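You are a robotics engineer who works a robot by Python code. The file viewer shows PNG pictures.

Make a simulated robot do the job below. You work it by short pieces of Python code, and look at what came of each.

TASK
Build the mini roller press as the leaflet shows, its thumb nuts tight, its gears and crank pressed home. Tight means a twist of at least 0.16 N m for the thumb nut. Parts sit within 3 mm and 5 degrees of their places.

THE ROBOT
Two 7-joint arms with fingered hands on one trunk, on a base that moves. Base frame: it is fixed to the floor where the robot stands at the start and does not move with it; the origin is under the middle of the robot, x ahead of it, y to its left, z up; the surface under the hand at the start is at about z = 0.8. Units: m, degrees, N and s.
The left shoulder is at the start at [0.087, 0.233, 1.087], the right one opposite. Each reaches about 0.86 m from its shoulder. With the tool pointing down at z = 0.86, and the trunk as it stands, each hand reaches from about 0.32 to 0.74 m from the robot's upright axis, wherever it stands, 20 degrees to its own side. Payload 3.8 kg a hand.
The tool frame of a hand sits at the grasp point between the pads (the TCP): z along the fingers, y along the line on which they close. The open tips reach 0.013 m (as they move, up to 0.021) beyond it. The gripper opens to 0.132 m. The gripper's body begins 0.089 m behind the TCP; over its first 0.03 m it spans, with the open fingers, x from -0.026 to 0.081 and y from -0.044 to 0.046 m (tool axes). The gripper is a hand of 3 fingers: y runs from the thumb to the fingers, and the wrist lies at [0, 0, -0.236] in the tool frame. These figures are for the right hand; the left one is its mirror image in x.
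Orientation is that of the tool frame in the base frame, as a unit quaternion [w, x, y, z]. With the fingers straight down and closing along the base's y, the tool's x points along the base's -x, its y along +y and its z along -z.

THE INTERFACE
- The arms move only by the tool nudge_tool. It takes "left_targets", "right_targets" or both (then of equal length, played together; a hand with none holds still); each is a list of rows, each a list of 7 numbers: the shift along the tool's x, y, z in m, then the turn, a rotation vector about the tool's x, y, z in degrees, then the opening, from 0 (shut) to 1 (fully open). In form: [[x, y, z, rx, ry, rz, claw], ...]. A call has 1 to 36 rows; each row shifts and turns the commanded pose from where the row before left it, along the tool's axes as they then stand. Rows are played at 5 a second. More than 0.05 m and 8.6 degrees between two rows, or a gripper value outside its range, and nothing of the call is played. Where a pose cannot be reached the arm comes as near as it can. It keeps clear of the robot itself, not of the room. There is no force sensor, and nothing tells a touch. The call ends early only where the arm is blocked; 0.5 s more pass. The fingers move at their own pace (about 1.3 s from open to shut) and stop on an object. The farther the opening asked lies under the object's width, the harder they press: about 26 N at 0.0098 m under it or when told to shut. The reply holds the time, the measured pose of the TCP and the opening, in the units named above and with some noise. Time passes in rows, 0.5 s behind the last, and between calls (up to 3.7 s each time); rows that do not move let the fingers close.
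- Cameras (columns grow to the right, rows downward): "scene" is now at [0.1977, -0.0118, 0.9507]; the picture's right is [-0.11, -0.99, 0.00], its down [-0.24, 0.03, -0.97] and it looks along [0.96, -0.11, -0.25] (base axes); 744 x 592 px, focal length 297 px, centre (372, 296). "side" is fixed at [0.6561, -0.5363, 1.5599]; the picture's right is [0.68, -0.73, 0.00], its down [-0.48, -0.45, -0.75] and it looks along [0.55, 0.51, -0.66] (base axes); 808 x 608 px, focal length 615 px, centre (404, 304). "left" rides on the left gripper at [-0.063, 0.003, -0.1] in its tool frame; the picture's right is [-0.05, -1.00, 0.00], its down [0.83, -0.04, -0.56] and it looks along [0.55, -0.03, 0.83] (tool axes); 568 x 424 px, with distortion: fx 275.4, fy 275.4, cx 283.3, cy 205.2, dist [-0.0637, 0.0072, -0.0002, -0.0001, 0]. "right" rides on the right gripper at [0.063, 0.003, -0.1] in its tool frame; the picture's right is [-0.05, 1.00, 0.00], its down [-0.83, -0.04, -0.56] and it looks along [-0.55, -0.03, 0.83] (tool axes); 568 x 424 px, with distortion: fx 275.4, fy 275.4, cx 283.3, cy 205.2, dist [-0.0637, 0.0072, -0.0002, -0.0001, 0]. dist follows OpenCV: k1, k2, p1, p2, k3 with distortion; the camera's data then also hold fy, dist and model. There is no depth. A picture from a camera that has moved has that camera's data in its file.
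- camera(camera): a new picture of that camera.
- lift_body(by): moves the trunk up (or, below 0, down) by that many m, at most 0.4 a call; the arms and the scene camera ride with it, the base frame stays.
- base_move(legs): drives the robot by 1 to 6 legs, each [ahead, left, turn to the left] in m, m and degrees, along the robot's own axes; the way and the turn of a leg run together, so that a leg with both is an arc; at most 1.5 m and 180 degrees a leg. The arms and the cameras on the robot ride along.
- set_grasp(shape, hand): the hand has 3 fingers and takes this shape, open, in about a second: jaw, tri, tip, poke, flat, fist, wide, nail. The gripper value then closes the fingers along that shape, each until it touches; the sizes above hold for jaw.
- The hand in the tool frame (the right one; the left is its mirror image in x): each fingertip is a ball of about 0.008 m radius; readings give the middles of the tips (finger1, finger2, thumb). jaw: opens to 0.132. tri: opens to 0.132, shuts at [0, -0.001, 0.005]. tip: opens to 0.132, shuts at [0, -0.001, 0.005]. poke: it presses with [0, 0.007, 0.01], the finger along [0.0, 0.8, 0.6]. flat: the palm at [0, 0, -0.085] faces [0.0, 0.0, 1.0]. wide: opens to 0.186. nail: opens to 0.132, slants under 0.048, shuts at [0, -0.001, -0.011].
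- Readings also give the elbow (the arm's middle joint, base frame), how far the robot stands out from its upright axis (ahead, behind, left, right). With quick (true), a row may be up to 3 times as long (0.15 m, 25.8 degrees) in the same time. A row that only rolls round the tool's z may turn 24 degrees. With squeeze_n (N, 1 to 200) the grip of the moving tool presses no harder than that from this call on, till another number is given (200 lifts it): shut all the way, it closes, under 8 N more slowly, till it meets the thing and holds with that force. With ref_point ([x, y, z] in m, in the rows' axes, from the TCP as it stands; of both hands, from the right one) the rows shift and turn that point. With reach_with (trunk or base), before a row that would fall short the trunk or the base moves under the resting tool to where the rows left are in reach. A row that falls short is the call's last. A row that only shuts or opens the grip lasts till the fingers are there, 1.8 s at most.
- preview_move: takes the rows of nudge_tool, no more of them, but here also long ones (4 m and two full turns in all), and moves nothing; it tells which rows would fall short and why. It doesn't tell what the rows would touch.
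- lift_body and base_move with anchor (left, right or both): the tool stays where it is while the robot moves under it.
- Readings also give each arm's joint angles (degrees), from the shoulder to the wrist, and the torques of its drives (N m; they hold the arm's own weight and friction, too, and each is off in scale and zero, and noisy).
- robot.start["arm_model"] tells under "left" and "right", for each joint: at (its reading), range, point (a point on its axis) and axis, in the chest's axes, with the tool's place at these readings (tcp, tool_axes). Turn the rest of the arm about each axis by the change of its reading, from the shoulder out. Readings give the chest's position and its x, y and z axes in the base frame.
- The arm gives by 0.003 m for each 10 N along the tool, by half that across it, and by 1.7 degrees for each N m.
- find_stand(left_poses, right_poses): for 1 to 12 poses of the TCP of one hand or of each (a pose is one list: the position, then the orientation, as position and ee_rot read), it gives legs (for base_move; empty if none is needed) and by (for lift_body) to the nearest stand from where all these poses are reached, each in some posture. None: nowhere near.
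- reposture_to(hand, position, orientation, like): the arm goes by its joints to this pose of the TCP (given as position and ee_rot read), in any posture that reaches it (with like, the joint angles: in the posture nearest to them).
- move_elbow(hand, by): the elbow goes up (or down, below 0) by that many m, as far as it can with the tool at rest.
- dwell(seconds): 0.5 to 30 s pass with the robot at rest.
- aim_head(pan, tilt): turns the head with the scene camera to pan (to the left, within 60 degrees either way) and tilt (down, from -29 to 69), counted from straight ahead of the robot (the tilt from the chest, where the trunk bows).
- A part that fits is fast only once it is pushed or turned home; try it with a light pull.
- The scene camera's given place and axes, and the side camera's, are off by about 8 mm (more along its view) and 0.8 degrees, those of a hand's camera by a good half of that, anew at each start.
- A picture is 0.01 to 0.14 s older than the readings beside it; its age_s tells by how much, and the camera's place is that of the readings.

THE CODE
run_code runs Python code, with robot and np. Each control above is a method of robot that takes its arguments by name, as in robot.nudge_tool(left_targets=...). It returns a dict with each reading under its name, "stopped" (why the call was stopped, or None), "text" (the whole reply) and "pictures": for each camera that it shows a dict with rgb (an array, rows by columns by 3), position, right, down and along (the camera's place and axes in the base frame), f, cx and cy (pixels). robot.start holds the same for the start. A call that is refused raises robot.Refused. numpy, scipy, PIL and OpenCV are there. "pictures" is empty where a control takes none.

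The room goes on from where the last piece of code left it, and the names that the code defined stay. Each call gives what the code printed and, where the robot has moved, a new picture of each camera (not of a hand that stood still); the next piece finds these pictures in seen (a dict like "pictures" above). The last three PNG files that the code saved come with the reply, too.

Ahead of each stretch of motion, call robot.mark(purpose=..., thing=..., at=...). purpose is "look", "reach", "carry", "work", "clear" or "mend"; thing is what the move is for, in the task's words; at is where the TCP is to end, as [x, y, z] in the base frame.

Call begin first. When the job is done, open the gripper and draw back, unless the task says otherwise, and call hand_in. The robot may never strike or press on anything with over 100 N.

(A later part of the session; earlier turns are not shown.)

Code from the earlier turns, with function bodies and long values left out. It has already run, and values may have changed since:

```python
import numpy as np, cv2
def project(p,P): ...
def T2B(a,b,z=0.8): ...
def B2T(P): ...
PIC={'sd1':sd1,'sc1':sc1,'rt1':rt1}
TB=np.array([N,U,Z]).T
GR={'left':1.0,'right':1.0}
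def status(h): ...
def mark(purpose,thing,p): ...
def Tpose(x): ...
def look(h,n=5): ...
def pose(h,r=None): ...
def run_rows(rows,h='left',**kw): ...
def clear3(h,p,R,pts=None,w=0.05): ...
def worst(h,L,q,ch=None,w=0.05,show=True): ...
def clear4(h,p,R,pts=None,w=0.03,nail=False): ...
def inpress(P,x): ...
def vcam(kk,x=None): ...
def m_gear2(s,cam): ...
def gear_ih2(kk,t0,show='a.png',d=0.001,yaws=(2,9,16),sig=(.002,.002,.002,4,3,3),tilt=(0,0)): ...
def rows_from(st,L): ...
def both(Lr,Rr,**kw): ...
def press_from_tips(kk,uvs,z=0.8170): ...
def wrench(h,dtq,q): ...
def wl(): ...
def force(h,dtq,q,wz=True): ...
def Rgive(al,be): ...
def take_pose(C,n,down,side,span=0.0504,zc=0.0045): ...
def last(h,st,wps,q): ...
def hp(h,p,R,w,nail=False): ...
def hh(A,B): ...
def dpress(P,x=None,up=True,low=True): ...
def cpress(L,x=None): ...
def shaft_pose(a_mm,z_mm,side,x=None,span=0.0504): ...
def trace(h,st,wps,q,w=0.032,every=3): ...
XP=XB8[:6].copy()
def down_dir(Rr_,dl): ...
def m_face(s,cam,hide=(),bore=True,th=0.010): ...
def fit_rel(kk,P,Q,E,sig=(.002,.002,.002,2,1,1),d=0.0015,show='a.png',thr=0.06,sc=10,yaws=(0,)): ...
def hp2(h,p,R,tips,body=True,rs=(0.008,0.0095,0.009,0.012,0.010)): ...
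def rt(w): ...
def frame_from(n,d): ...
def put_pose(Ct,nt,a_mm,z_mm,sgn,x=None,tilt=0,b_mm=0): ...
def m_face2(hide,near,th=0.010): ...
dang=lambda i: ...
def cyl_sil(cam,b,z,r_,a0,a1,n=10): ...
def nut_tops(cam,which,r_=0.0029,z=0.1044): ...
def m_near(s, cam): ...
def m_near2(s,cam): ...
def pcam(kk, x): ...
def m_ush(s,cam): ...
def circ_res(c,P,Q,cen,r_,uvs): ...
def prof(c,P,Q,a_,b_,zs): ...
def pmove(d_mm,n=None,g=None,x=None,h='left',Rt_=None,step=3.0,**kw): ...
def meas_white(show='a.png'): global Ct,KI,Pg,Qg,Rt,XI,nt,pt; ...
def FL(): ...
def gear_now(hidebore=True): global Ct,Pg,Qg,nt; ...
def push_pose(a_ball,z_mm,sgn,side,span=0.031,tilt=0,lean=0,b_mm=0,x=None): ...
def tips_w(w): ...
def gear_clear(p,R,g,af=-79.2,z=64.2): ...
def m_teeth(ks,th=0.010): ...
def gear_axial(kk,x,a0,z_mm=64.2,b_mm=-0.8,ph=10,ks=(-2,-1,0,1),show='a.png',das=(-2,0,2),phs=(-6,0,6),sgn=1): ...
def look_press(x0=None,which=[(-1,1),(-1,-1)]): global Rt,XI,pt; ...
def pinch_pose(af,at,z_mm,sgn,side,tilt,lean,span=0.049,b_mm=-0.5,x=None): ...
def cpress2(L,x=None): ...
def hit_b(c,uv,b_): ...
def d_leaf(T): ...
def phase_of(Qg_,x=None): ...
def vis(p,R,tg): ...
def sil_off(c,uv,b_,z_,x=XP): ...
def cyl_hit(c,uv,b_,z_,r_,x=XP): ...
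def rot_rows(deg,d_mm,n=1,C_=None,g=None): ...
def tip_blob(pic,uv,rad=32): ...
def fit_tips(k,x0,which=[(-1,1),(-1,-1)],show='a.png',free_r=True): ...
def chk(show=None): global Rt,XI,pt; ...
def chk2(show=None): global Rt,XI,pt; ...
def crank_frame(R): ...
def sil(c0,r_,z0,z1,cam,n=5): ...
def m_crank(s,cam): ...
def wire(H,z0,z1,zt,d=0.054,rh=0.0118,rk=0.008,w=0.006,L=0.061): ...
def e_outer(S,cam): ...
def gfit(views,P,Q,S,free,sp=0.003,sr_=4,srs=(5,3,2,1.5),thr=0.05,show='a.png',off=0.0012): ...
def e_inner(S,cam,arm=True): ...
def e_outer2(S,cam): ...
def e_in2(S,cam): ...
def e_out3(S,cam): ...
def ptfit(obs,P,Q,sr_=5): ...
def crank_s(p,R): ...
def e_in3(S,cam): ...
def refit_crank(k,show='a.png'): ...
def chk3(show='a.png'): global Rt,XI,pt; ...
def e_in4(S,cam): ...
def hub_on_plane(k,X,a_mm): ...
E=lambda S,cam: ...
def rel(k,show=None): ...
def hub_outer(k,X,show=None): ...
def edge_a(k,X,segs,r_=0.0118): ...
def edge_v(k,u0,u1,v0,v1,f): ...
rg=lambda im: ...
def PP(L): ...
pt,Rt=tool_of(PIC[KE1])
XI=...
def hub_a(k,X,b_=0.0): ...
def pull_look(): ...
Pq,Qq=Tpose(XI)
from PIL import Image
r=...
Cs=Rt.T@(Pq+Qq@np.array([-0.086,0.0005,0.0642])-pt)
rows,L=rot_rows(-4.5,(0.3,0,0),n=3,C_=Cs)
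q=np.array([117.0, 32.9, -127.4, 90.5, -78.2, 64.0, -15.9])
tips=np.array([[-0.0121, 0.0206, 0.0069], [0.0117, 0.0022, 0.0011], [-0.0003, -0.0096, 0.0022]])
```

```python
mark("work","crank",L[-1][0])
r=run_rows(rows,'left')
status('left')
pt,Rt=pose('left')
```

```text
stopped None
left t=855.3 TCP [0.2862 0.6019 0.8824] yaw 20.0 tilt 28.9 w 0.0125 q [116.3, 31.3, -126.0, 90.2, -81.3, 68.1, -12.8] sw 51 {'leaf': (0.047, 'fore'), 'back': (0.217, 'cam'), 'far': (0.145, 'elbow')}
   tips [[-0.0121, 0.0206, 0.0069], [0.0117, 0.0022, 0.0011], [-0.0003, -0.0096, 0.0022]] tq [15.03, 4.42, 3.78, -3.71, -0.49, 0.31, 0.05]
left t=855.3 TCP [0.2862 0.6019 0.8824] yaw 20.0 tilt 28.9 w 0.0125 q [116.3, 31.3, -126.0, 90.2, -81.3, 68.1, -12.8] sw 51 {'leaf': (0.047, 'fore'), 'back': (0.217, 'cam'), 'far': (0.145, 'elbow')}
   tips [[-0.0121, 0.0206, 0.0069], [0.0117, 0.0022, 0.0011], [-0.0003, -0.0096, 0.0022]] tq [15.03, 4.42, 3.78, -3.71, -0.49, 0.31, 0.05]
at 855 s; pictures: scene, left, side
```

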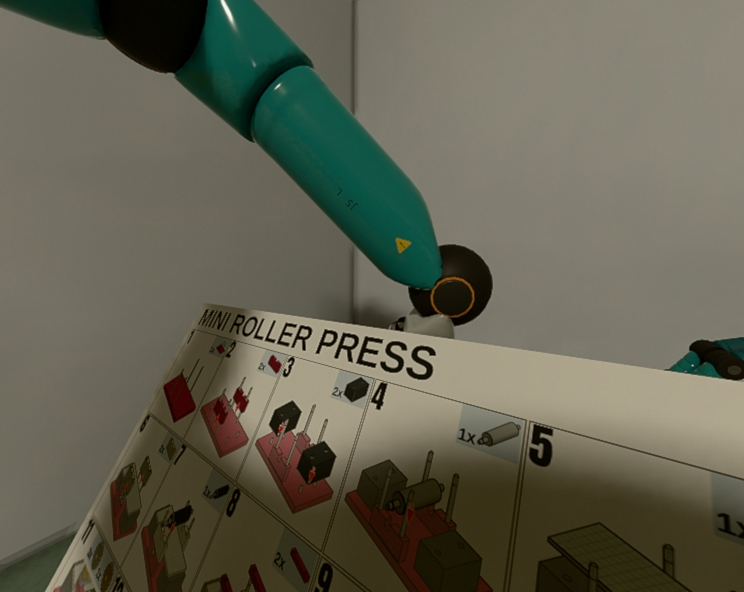

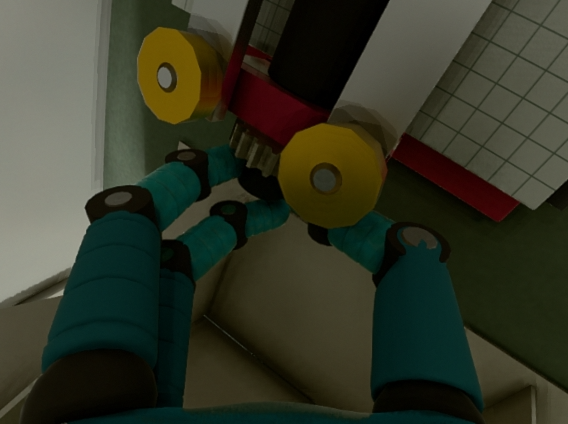

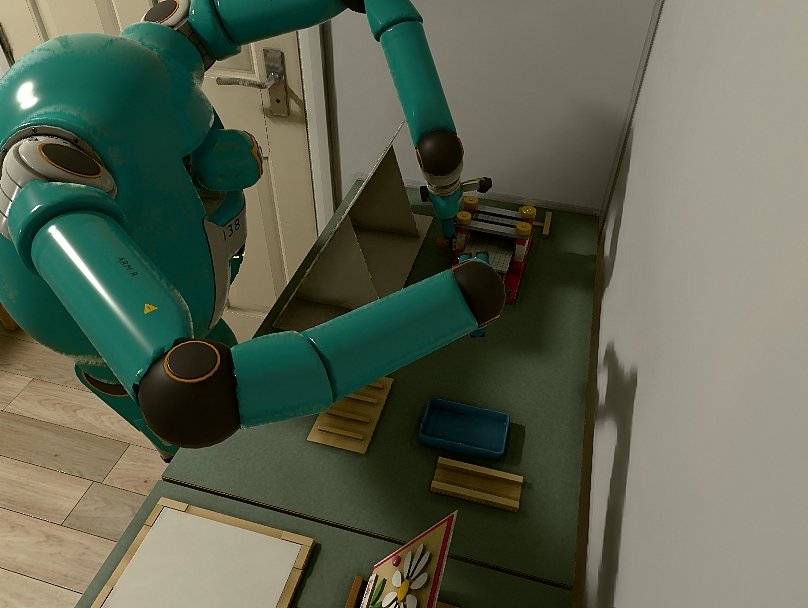

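```python
from scipy.spatial.transform import Rotation as Rot
Rp=Qq.T@Rt
print(np.round(Rp,3))
print('TCP in press',inpress(pt,XI))
q=np.array([116.3, 31.3, -126.0, 90.2, -81.3, 68.1, -12.8])
A_=Qq[:,0];B_=Qq[:,1];Z_=np.array([0,0,1.])
print(A_,B_, TB)
g1=0.30
def seg(p0,R0,p1,R1,n):
    rv=Rot.from_matrix(R1@R0.T).as_rotvec()
    return [(p0+(p1-p0)*k/n,Rot.from_rotvec(rv*k/n).as_matrix()@R0) for k in range(1,n+1)]
p1=pt-0.008*A_+0.003*B_-0.006*Rt[:,2]
p2=p1-0.006*A_-0.07*Rt[:,2]
R3=Rot.from_rotvec(A_*np.radians(8)).as_matrix()@Rt
p3=T2B(0.30,0.53,1.0)
for nm,(pa,Ra,pb,Rb,n) in dict(a=(pt,Rt,p1,Rt,3),b=(p1,Rt,p2,Rt,10),c=(p2,Rt,p3,R3,5)).items():
    for p,R in seg(pa,Ra,pb,Rb,n):
        print(nm,np.round(B2T(p),4),cpress2(hp2('left',p,R,tips_w(0.132*g1)),XI))
print('open',cpress2(hp2('left',pt,Rt,tips_w(0.132*g1)),XI),[np.round(inpress(pt+Rt@np.array(t),XI),1) for t in tips_w(0.132*g1)])
print(np.round(Qq.T@R3,3))
```

```text
[[-0.941 -0.337 -0.018]
 [-0.303  0.821  0.483]
 [-0.148  0.46  -0.875]]
TCP in press [-91.4  -9.4  65.5]
[ 0.4200256  -0.90751226  0.        ] [0.90751226 0.4200256  0.        ] [[ 0.45709793  0.88941637  0.        ]
 [-0.88941637  0.45709793  0.        ]
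 [ 0.          0.          1.        ]]
a [0.2835 0.602  0.8842] (0.0062, 'white', 'tip')
a [0.2809 0.6021 0.8859] (0.0071, 'white', 'tip')
a [0.2783 0.6023 0.8877] (0.0084, 'white', 'tip')
b [0.2777 0.5989 0.8938] (0.0101, 'white', 'tip')
b [0.277  0.5956 0.8999] (0.0128, 'white', 'tip')
b [0.2764 0.5922 0.906 ] (0.0156, 'tie', 'dl')
b [0.2758 0.5888 0.9122] (0.0164, 'tie', 'tip')
b [0.2752 0.5855 0.9183] (0.0176, 'tie', 'tip')
b [0.2746 0.5821 0.9244] (0.0195, 'tie', 'tip')
b [0.274  0.5788 0.9305] (0.0226, 'tie', 'tip')
b [0.2734 0.5754 0.9367] (0.0254, 'nut', 'tip')
b [0.2727 0.572  0.9428] (0.0282, 'nut', 'tip')
b [0.2721 0.5687 0.9489] (0.0319, 'nut', 'tip')
c [0.2777 0.5609 0.9591] (0.0366, 'nut', 'tip')
c [0.2833 0.5532 0.9694] (0.044, 'nut', 'tip')
c [0.2889 0.5455 0.9796] (0.0531, 'nut', 'tip')
c [0.2944 0.5377 0.9898] (0.0633, 'nut', 'tip')
c [0.3  0.53 1.  ] (0.0742, 'nut', 'tip')
open (0.0043, 'white', 'tip') [array([-89.6,  19.5,  75.7]), array([-112.2,   12.2,   72.1]), array([-81.8, -31.1,  48.7])]
[[-0.941 -0.337 -0.018]
 [-0.28   0.749  0.6  ]
 [-0.189  0.57  -0.8  ]]
at 855 s; pictures: none, as the robot has not moved
```

```python
p1=pt-0.008*A_+0.004*B_-0.007*Rt[:,2]
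p2=p1-0.006*A_-0.07*Rt[:,2]
R3=Rot.from_rotvec(A_*np.radians(-8)).as_matrix()@Rt
p3=T2B(0.305,0.525,1.01)
L=[(pt,Rt,0.30)]
S=seg(pt,Rt,p1,Rt,2)+seg(p1,Rt,p1+(p2-p1)*0.15,Rt,1)+seg(p1+(p2-p1)*0.15,Rt,p2,Rt,3)
L+= [(p,R,0.30) for p,R in S]
S2=seg(p2,Rt,p3,R3,8)
for k,g in zip([1,3,5,6,7],[0.4,0.6,0.8,0.95,1.0]):
    L.append((S2[k][0],S2[k][1],g))
for p,R,g in L:
    tp=tips_w(0.132*g)
    hubc=[]
    for t in tp:
        x=inpress(p+R@np.array(t),XI)
        dr=max(np.hypot(x[1],x[2]-64.2)-12,0); da=max(-92.8-x[0],x[0]+78.8,0)
        hubc.append(round(np.hypot(dr,da)-8,1))
    print(np.round(B2T(p),4),g,cpress2(hp2('left',p,R,tp),XI),hubc)
worst('left',L,q)
pr,Rr=pose('right')
print(hh(hp2('left',L[-1][0],L[-1][1],tips_w(0.132)),hp2('right',pr,Rr,tips_w(0.132))))
print(cpress2(hp2('right',pr,Rr,tips_w(0.132)),XI), clear3('right',pr,Rr,w=0.132))
rowsL=rows_from((pt,Rt),L)
print(np.round(rowsL,4))
```

```text
[0.2862 0.6019 0.8824] 0.3 (0.0043, 'white', 'tip') [np.float64(2.6), np.float64(11.6), np.float64(14.7)]
[0.2822 0.6023 0.8855] 0.3 (0.0062, 'white', 'tip') [np.float64(4.6), np.float64(15.8), np.float64(13.2)]
[0.2783 0.6028 0.8885] 0.3 (0.0079, 'white', 'tip') [np.float64(7.4), np.float64(20.1), np.float64(11.9)]
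[0.2774 0.5978 0.8977] 0.3 (0.0109, 'white', 'tip') [np.float64(11.5), np.float64(22.6), np.float64(15.6)]
[0.2756 0.5882 0.9151] 0.3 (0.0165, 'tie', 'tip') [np.float64(25.1), np.float64(33.0), np.float64(28.4)]
[0.2739 0.5787 0.9324] 0.3 (0.023, 'nut', 'tip') [np.float64(42.3), np.float64(48.1), np.float64(44.7)]
[0.2722 0.5692 0.9498] 0.3 (0.0318, 'nut', 'tip') [np.float64(60.7), np.float64(65.5), np.float64(62.7)]
[0.2804 0.5581 0.9648] 0.4 (0.0432, 'nut', 'tip') [np.float64(77.5), np.float64(79.8), np.float64(83.9)]
[0.2886 0.5471 0.9799] 0.6 (0.0634, 'nut', 'tip') [np.float64(96.2), np.float64(96.8), np.float64(108.6)]
[0.2968 0.536  0.9949] 0.8 (0.087, 'nut', 'tip') [np.float64(114.2), np.float64(113.8), np.float64(135.3)]
[0.3009 0.5305 1.0025] 0.95 (0.0969, 'nut', 'tip') [np.float64(123.8), np.float64(123.1), np.float64(151.1)]
[0.305 0.525 1.01 ] 1.0 (0.1036, 'nut', 'tip') [np.float64(131.4), np.float64(130.5), np.float64(163.3)]
12 rows q [ 127.   33. -115.   85.  -67.   78.  -22.] max|q| [127.  33. 126.  95.  81.  78.  22.] sw 45 {'leaf': (0.042, 'brk', 6), 'back': (0.2, 'cam', 11), 'far': (0.164, 'elbow', 2), 'table': (0.054, 'tip', 0)}
(0.0799, 'dist', 'tip')
(0.2083, 'sup', 'tip') {'leaf': (0.16, 'cam'), 'back': (0.142, 'wrist'), 'far': (0.485, 'tip'), 'table': (0.102, 'tip')}
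[[ 0.      0.      0.      0.      0.      0.      0.3   ]
 [ 0.0032  0.003  -0.0025  0.      0.      0.      0.3   ]
 [ 0.0032  0.003  -0.0025  0.      0.      0.      0.3   ]
 [ 0.0008  0.0003 -0.0105  0.      0.      0.      0.3   ]
 [ 0.0016  0.0006 -0.0198  0.      0.      0.      0.3   ]
 [ 0.0016  0.0006 -0.0198  0.      0.      0.      0.3   ]
 [ 0.0016  0.0006 -0.0198  0.      0.      0.      0.3   ]
 [-0.0071 -0.0048 -0.0185  1.8825  0.6746  0.0358  0.4   ]
 [-0.0069 -0.0054 -0.0184  1.8825  0.6746  0.0358  0.6   ]
 [-0.0067 -0.006  -0.0183  1.8825  0.6746  0.0358  0.8   ]
 [-0.0032 -0.0033 -0.0091  0.9412  0.3373  0.0179  0.95  ]
 [-0.0032 -0.0034 -0.0091  0.9412  0.3373  0.0179  1.    ]]
at 855 s; pictures: none, as the robot has not moved
```

```python
mark("clear","crank",L[-1][0])
rowsL=[list(map(float,r_)) for r_ in rowsL]
gs=[0.23]*3+list(np.linspace(0.33,1.0,len(rowsL)-3))
rowsR=[[0,0,0,0,0,0,float(g)] for g in gs]
r=both(rowsL,rowsR)
status('left');status('right')
print(GR)
```

```text
stopped None
left t=859.0 TCP [0.3047 0.5245 1.01  ] yaw 18.6 tilt 20.9 w 0.1178 q [125.8, 33.5, -113.9, 85.4, -67.9, 79.1, -21.6] sw 44 {'leaf': (0.081, 'fing'), 'back': (0.198, 'cam'), 'far': (0.157, 'elbow')}
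   tips [[-0.012, 0.0688, 0.0053], [0.0119, 0.0691, 0.0059], [0.0004, -0.073, 0.0041]] tq [14.3, 4.38, 4.74, -4.06, -0.26, 0.21, 0.0]
right t=859.0 TCP [0.3879 0.3075 0.9695] yaw 20.5 tilt 50.3 w 0.1305 q [66.7, 65.6, -58.4, 91.8, 123.2, -52.0, -67.2] sw -2 {'leaf': (0.159, 'cam'), 'back': (0.14, 'fore'), 'far': (0.479, 'fing')}
   tips [[0.011, 0.0751, 0.0055], [-0.0116, 0.0744, 0.0049], [-0.0006, -0.0757, 0.004]] tq [13.86, 5.43, 7.83, -0.06, 0.44, 0.61, 0.07]
left t=859.0 TCP [0.3047 0.5245 1.01  ] yaw 18.6 tilt 20.9 w 0.1178 q [125.8, 33.5, -113.9, 85.4, -67.9, 79.1, -21.6] sw 44 {'leaf': (0.081, 'fing'), 'back': (0.198, 'cam'), 'far': (0.157, 'elbow')}
   tips [[-0.012, 0.0688, 0.0053], [0.0119, 0.0691, 0.0059], [0.0004, -0.073, 0.0041]] tq [14.3, 4.38, 4.74, -4.06, -0.26, 0.21, 0.0]
right t=859.0 TCP [0.3879 0.3075 0.9695] yaw 20.5 tilt 50.3 w 0.1305 q [66.7, 65.6, -58.4, 91.8, 123.2, -52.0, -67.2] sw -2 {'leaf': (0.159, 'cam'), 'back': (0.14, 'fore'), 'far': (0.479, 'fing')}
   tips [[0.011, 0.0751, 0.0055], [-0.0116, 0.0744, 0.0049], [-0.0006, -0.0757, 0.004]] tq [13.86, 5.43, 7.83, -0.06, 0.44, 0.61, 0.07]
{'left': 1.0, 'right': 1.0}
at 859 s; pictures: scene, right, left, side
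```

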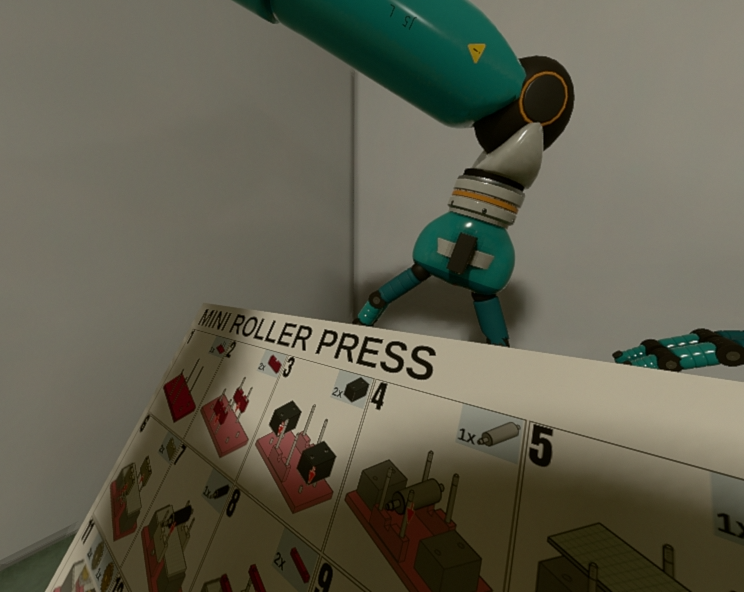

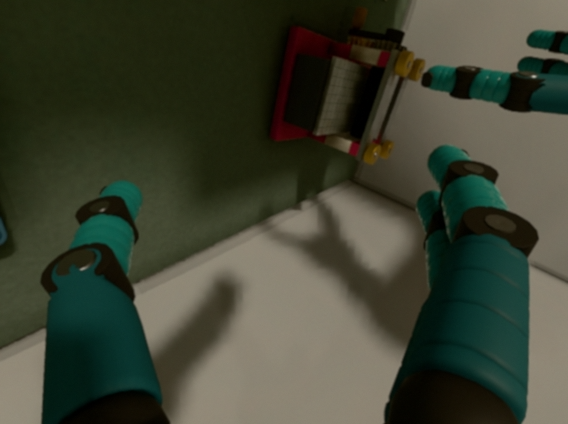

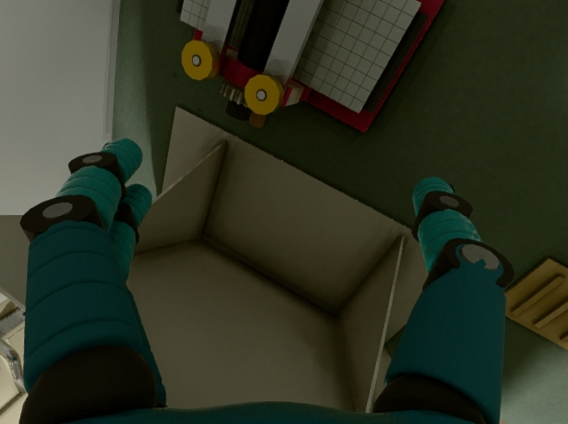

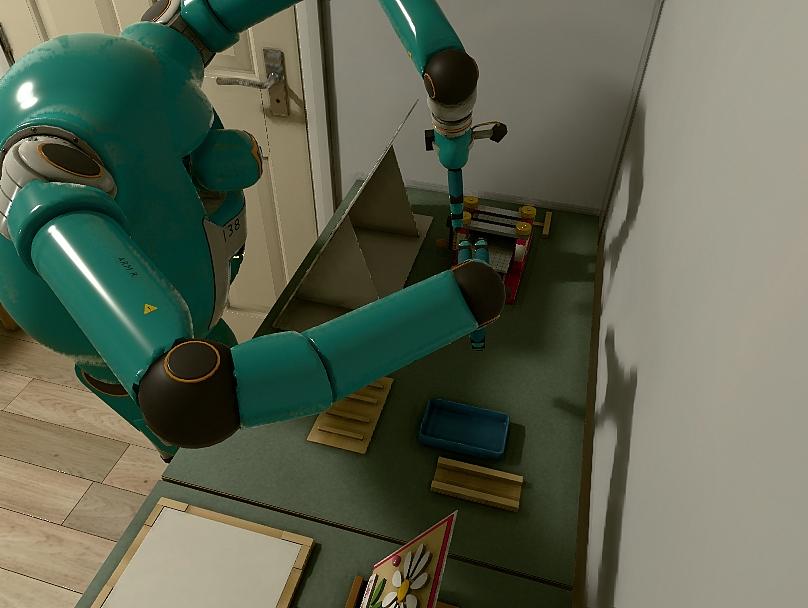

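```python
def avg(c,n=8):
    ims=[];
    for i in range(n):
        r=robot.camera(camera=c); p=r['pictures'][c]; ims.append(p['rgb'].astype(float))
    p=dict(p); p['rgb']=np.clip(np.mean(ims,0),0,255); return p
PL=avg('left');PR=avg('right');PS=avg('side',4)
def crop(p,box,sc,gam=0.6):
    x0,y0,x1,y1=box
    im=(255*(np.asarray(p['rgb'],float)[y0:y1,x0:x1]/255)**gam).astype(np.uint8)
    return Image.fromarray(im).resize(((x1-x0)*sc,(y1-y0)*sc),Image.BICUBIC)
crop(PL,(160,0,460,150),4,0.55).save('/tmp/fl.png')
crop(PR,(260,0,440,180),6,0.55).save('/tmp/fr.png')
s0=robot.start['pictures']['side']
a=crop(s0,(260,90,640,608),2,0.8);b=crop(PS,(260,90,640,608),2,0.8)
im=Image.new('RGB',(a.width*2,a.height));im.paste(a,(0,0));im.paste(b,(a.width,0));im.save('/tmp/fs.png')
```

```text
at 859 s; pictures: fl.png, fr.png, fs.png
```

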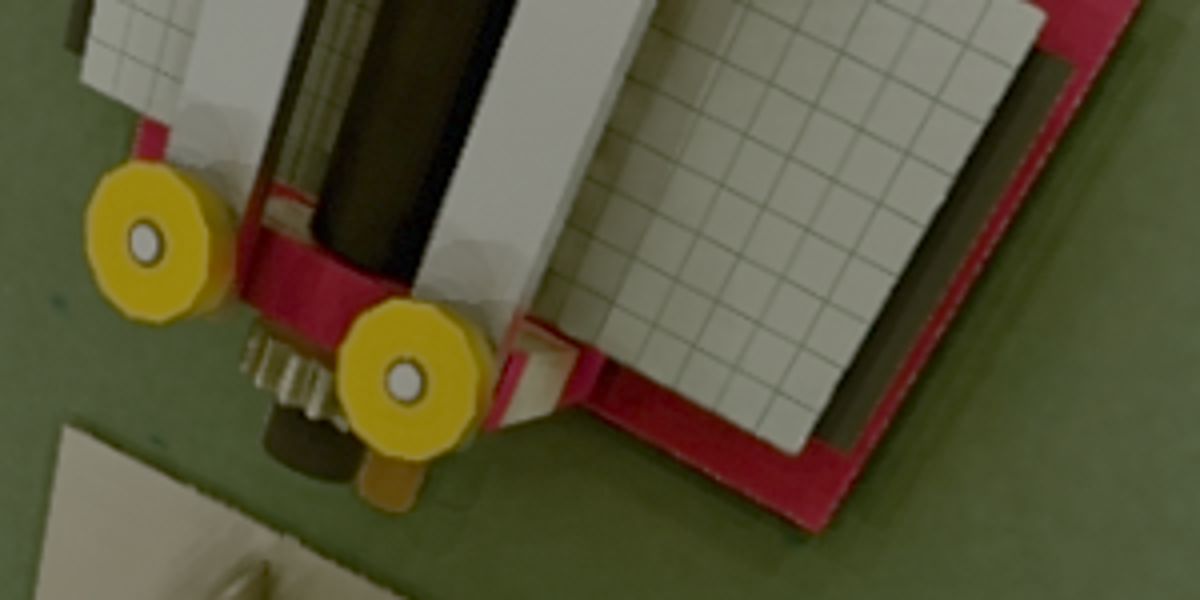

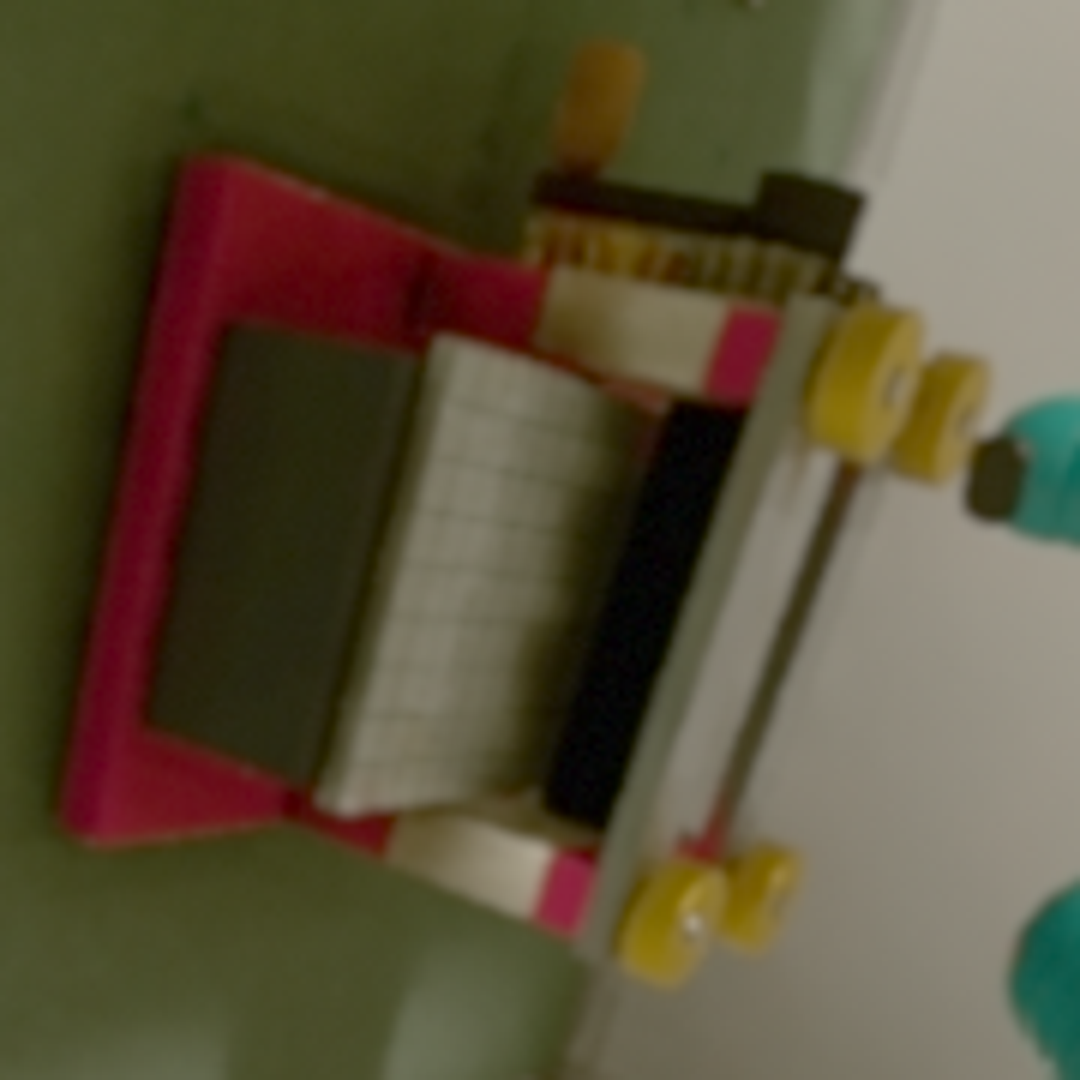

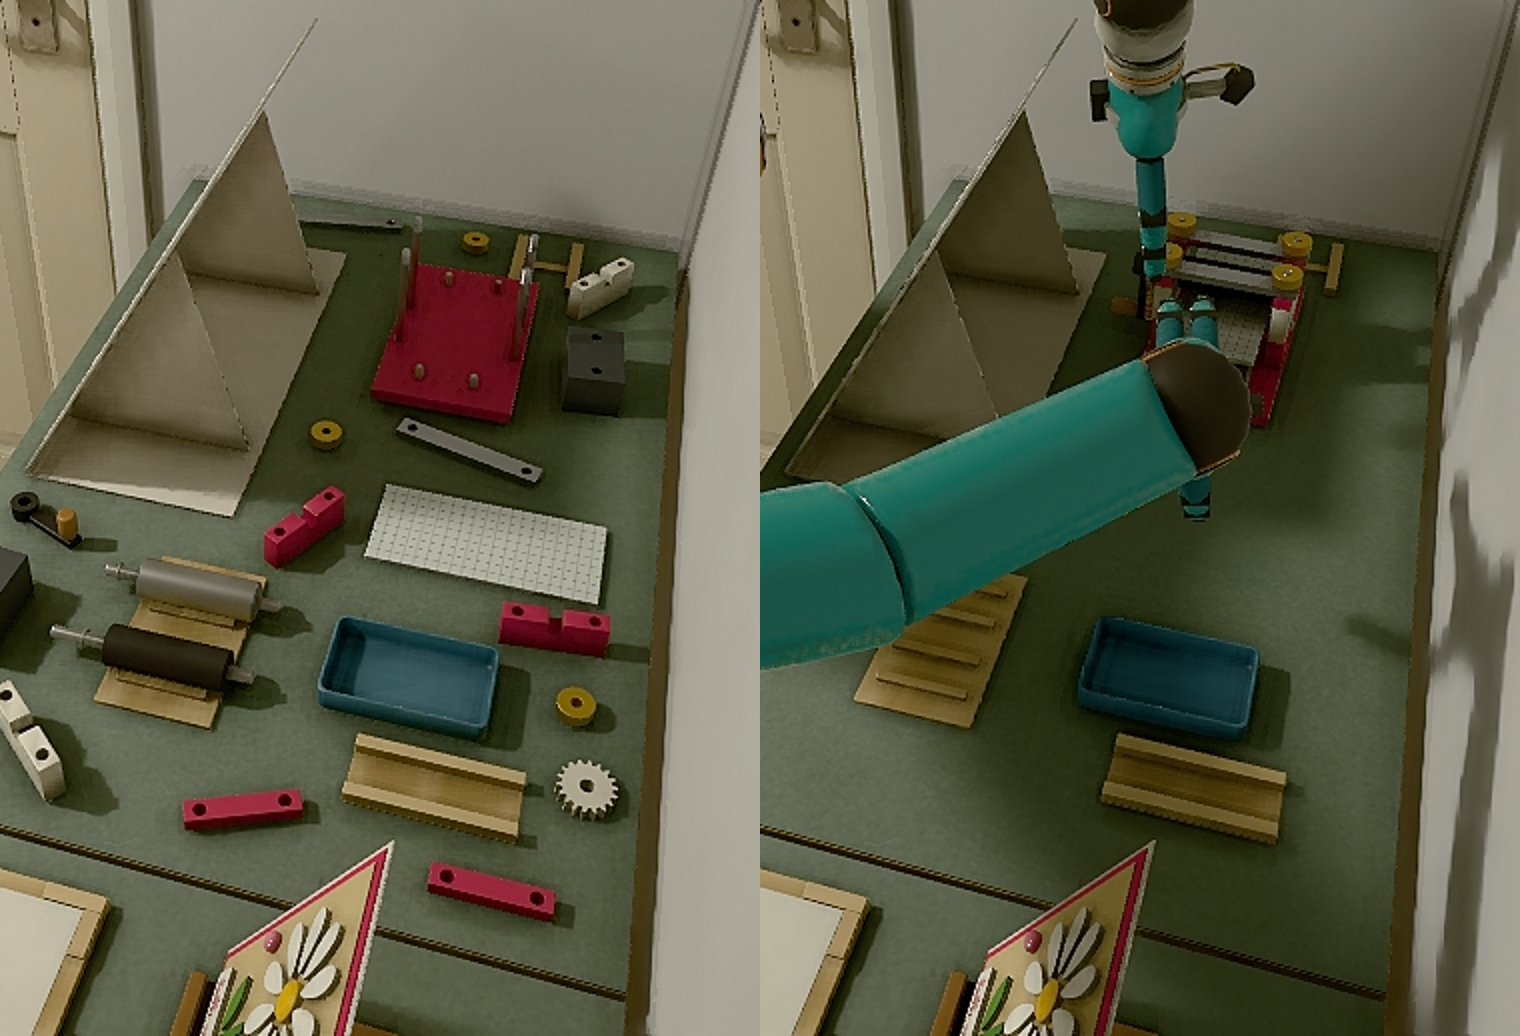

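```python
from PIL import ImageDraw
kl=look('left',8); kr=look('right',8)
print(type(kl), list(PIC.keys())[-4:] if isinstance(PIC,dict) else type(PIC))
def getp(k,h):
    if isinstance(k,dict) and 'rgb' in k: return k
    if isinstance(PIC,dict) and k in PIC: return PIC[k]
    return PIC[h]
pl=getp(kl,'left');pr_=getp(kr,'right')
print(Tpose(XI))
Pq2,Qq2=Tpose(XI)
W=lambda v: Pq2+Qq2@(np.array(v,float)/1000)
def circ(a,b,z,r,n=36): return [(a,b+r*np.cos(t),z+r*np.sin(t)) for t in np.linspace(0,2*np.pi,n)]
def circz(a,b,z,r,n=36): return [(a+r*np.cos(t),b+r*np.sin(t),z) for t in np.linspace(0,2*np.pi,n)]
curves=[circ(-92.8,0,64.2,12),circ(-78.8,0,64.2,12),circ(-112,0,9,7),circ(-67.2,0,64.2,21),circ(-75.2,0,64.2,21),circz(-56,29,104,14),circz(-56,-29,104,14),circz(56,29,104,14),circz(56,-29,104,14)]
def ov(p,box,sc,name,curves):
    im=crop(p,box,sc,0.55);d=ImageDraw.Draw(im)
    for c in curves:
        uv=[np.ravel(project(p,W(v)))[:2] for v in c]
        d.line([((u-box[0]+0.5)*sc,(v-box[1]+0.5)*sc) for u,v in uv],fill=(0,255,255),width=1)
    im.save(name)
ov(pl,(170,30,300,140),9,'/tmp/ol.png',curves)
ov(pr_,(335,0,435,90),11,'/tmp/or.png',curves)
```

```text
<class 'str'> ['lt343', 'rt344', 'lt345', 'rt346']
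(array([ 1.50009448, -0.00437166,  0.81693983]), array([[ 0.42072889,  0.90718642,  0.        ],
       [-0.90718642,  0.42072889,  0.        ],
       [ 0.        ,  0.        ,  1.        ]]))
at 859 s; pictures: ol.png, or.png
```

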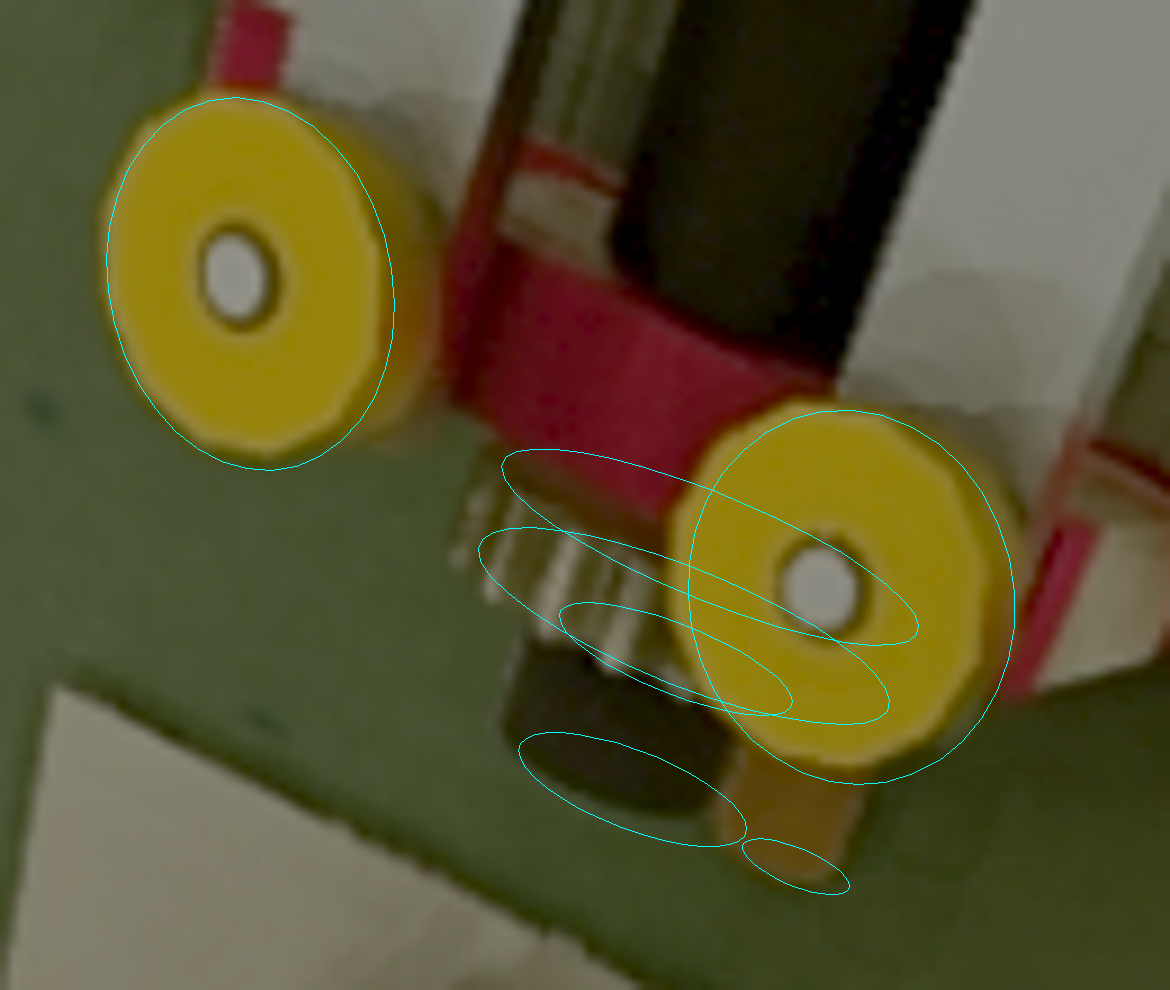

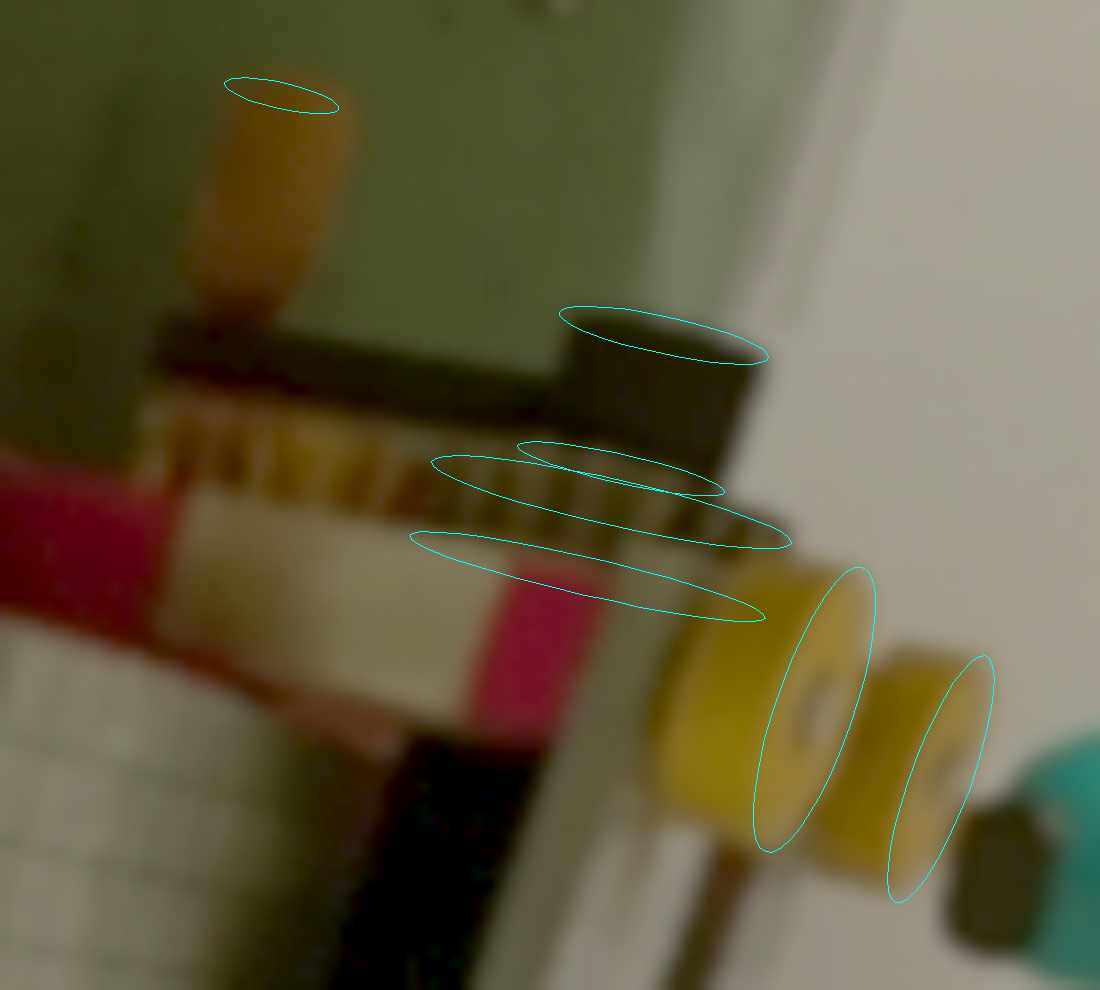

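```python
from scipy.optimize import least_squares
crop(pl,(165,0,215,45),20,0.55).save('/tmp/b1.png')
crop(pl,(335,90,385,140),20,0.55).save('/tmp/b2.png')
def hit(p,uv,z):
    f=lambda x: np.ravel(project(p,W((x[0],x[1],z))))[:2]-np.array(uv)
    return least_squares(f,[0.,0.],x_scale=1.0,diff_step=None).x
t1=(170+233/9-0.5,30+277/9-0.5);t2=(170+820/9-0.5,30+588/9-0.5)
for z in (104,105,106,107): print(z,np.round(hit(pl,t1,z),1),np.round(hit(pl,t2,z),1))
c1=(160+82/4-0.5,82/4-0.5);c2=(160+797/4-0.5,455/4-0.5);bc=(160+815/4-0.5,533/4-0.5)
for z in (42,44,46,48,50): print('bed',z,np.round(hit(pl,c1,z),1),np.round(hit(pl,c2,z),1))
for z in (0,-8,-16): print('base corner',z,np.round(hit(pl,bc,z),1))
```

```text
104 [-55.7  30.6] [-56.1 -26.4]
105 [-55.4  29.9] [-55.8 -26.8]
106 [-55.2  29.2] [-55.5 -27.2]
107 [-54.9  28.6] [-55.3 -27.6]
bed 42 [-44.1  98.4] [-45.9 -91.9]
bed 44 [-43.8  96.8] [-45.6 -91.9]
bed 46 [-43.5  95.3] [-45.3 -92. ]
bed 48 [-43.2  93.7] [-45. -92.]
bed 50 [-42.9  92.2] [-44.7 -92.1]
base corner 0 [ -66.9 -104.6]
base corner -8 [ -68.6 -104.8]
base corner -16 [ -70.2 -104.9]
at 859 s; pictures: b1.png, b2.png
```

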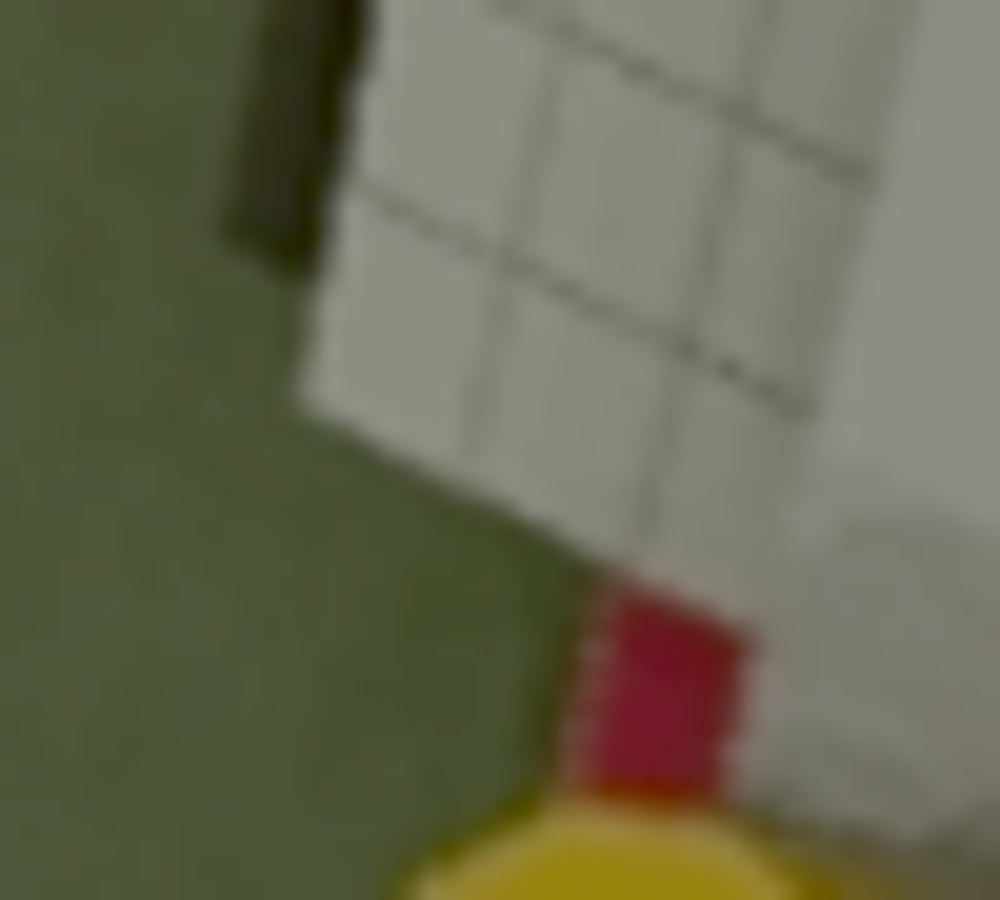

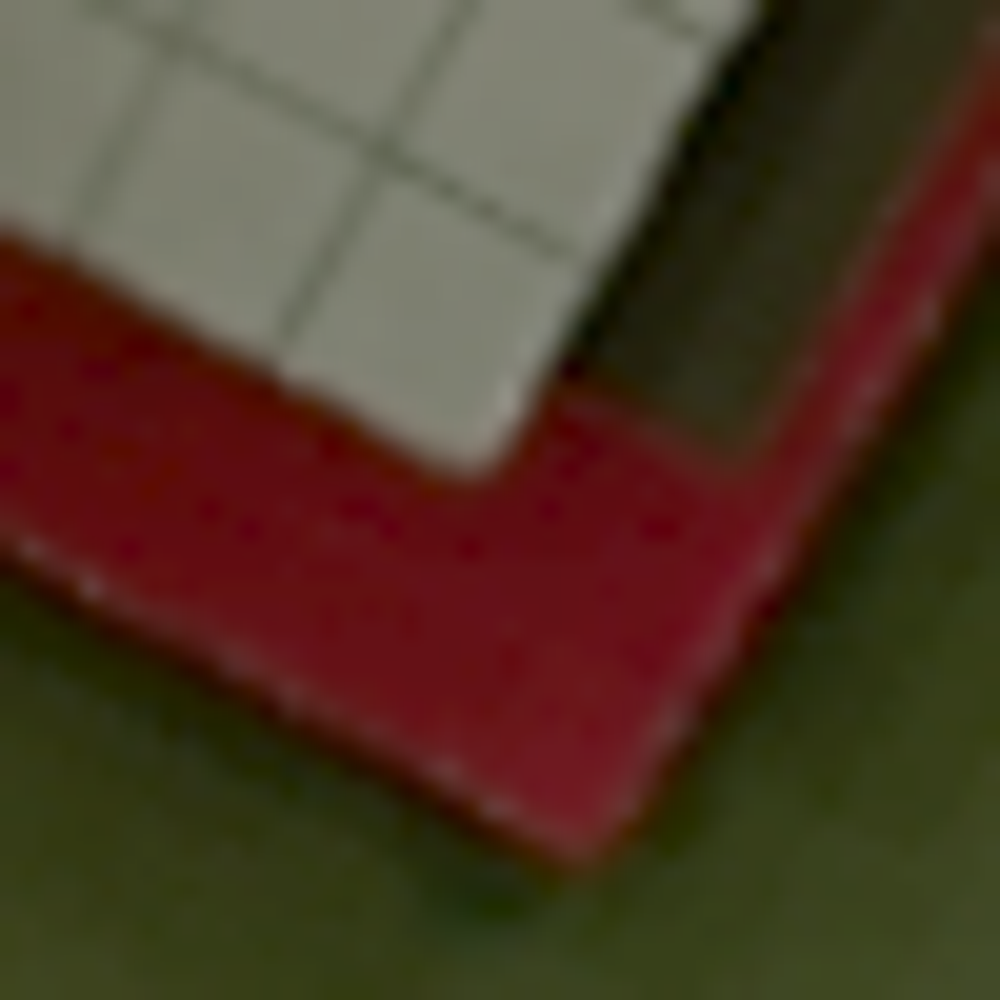

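Request:
hand_in()

```text
Handed in.
```

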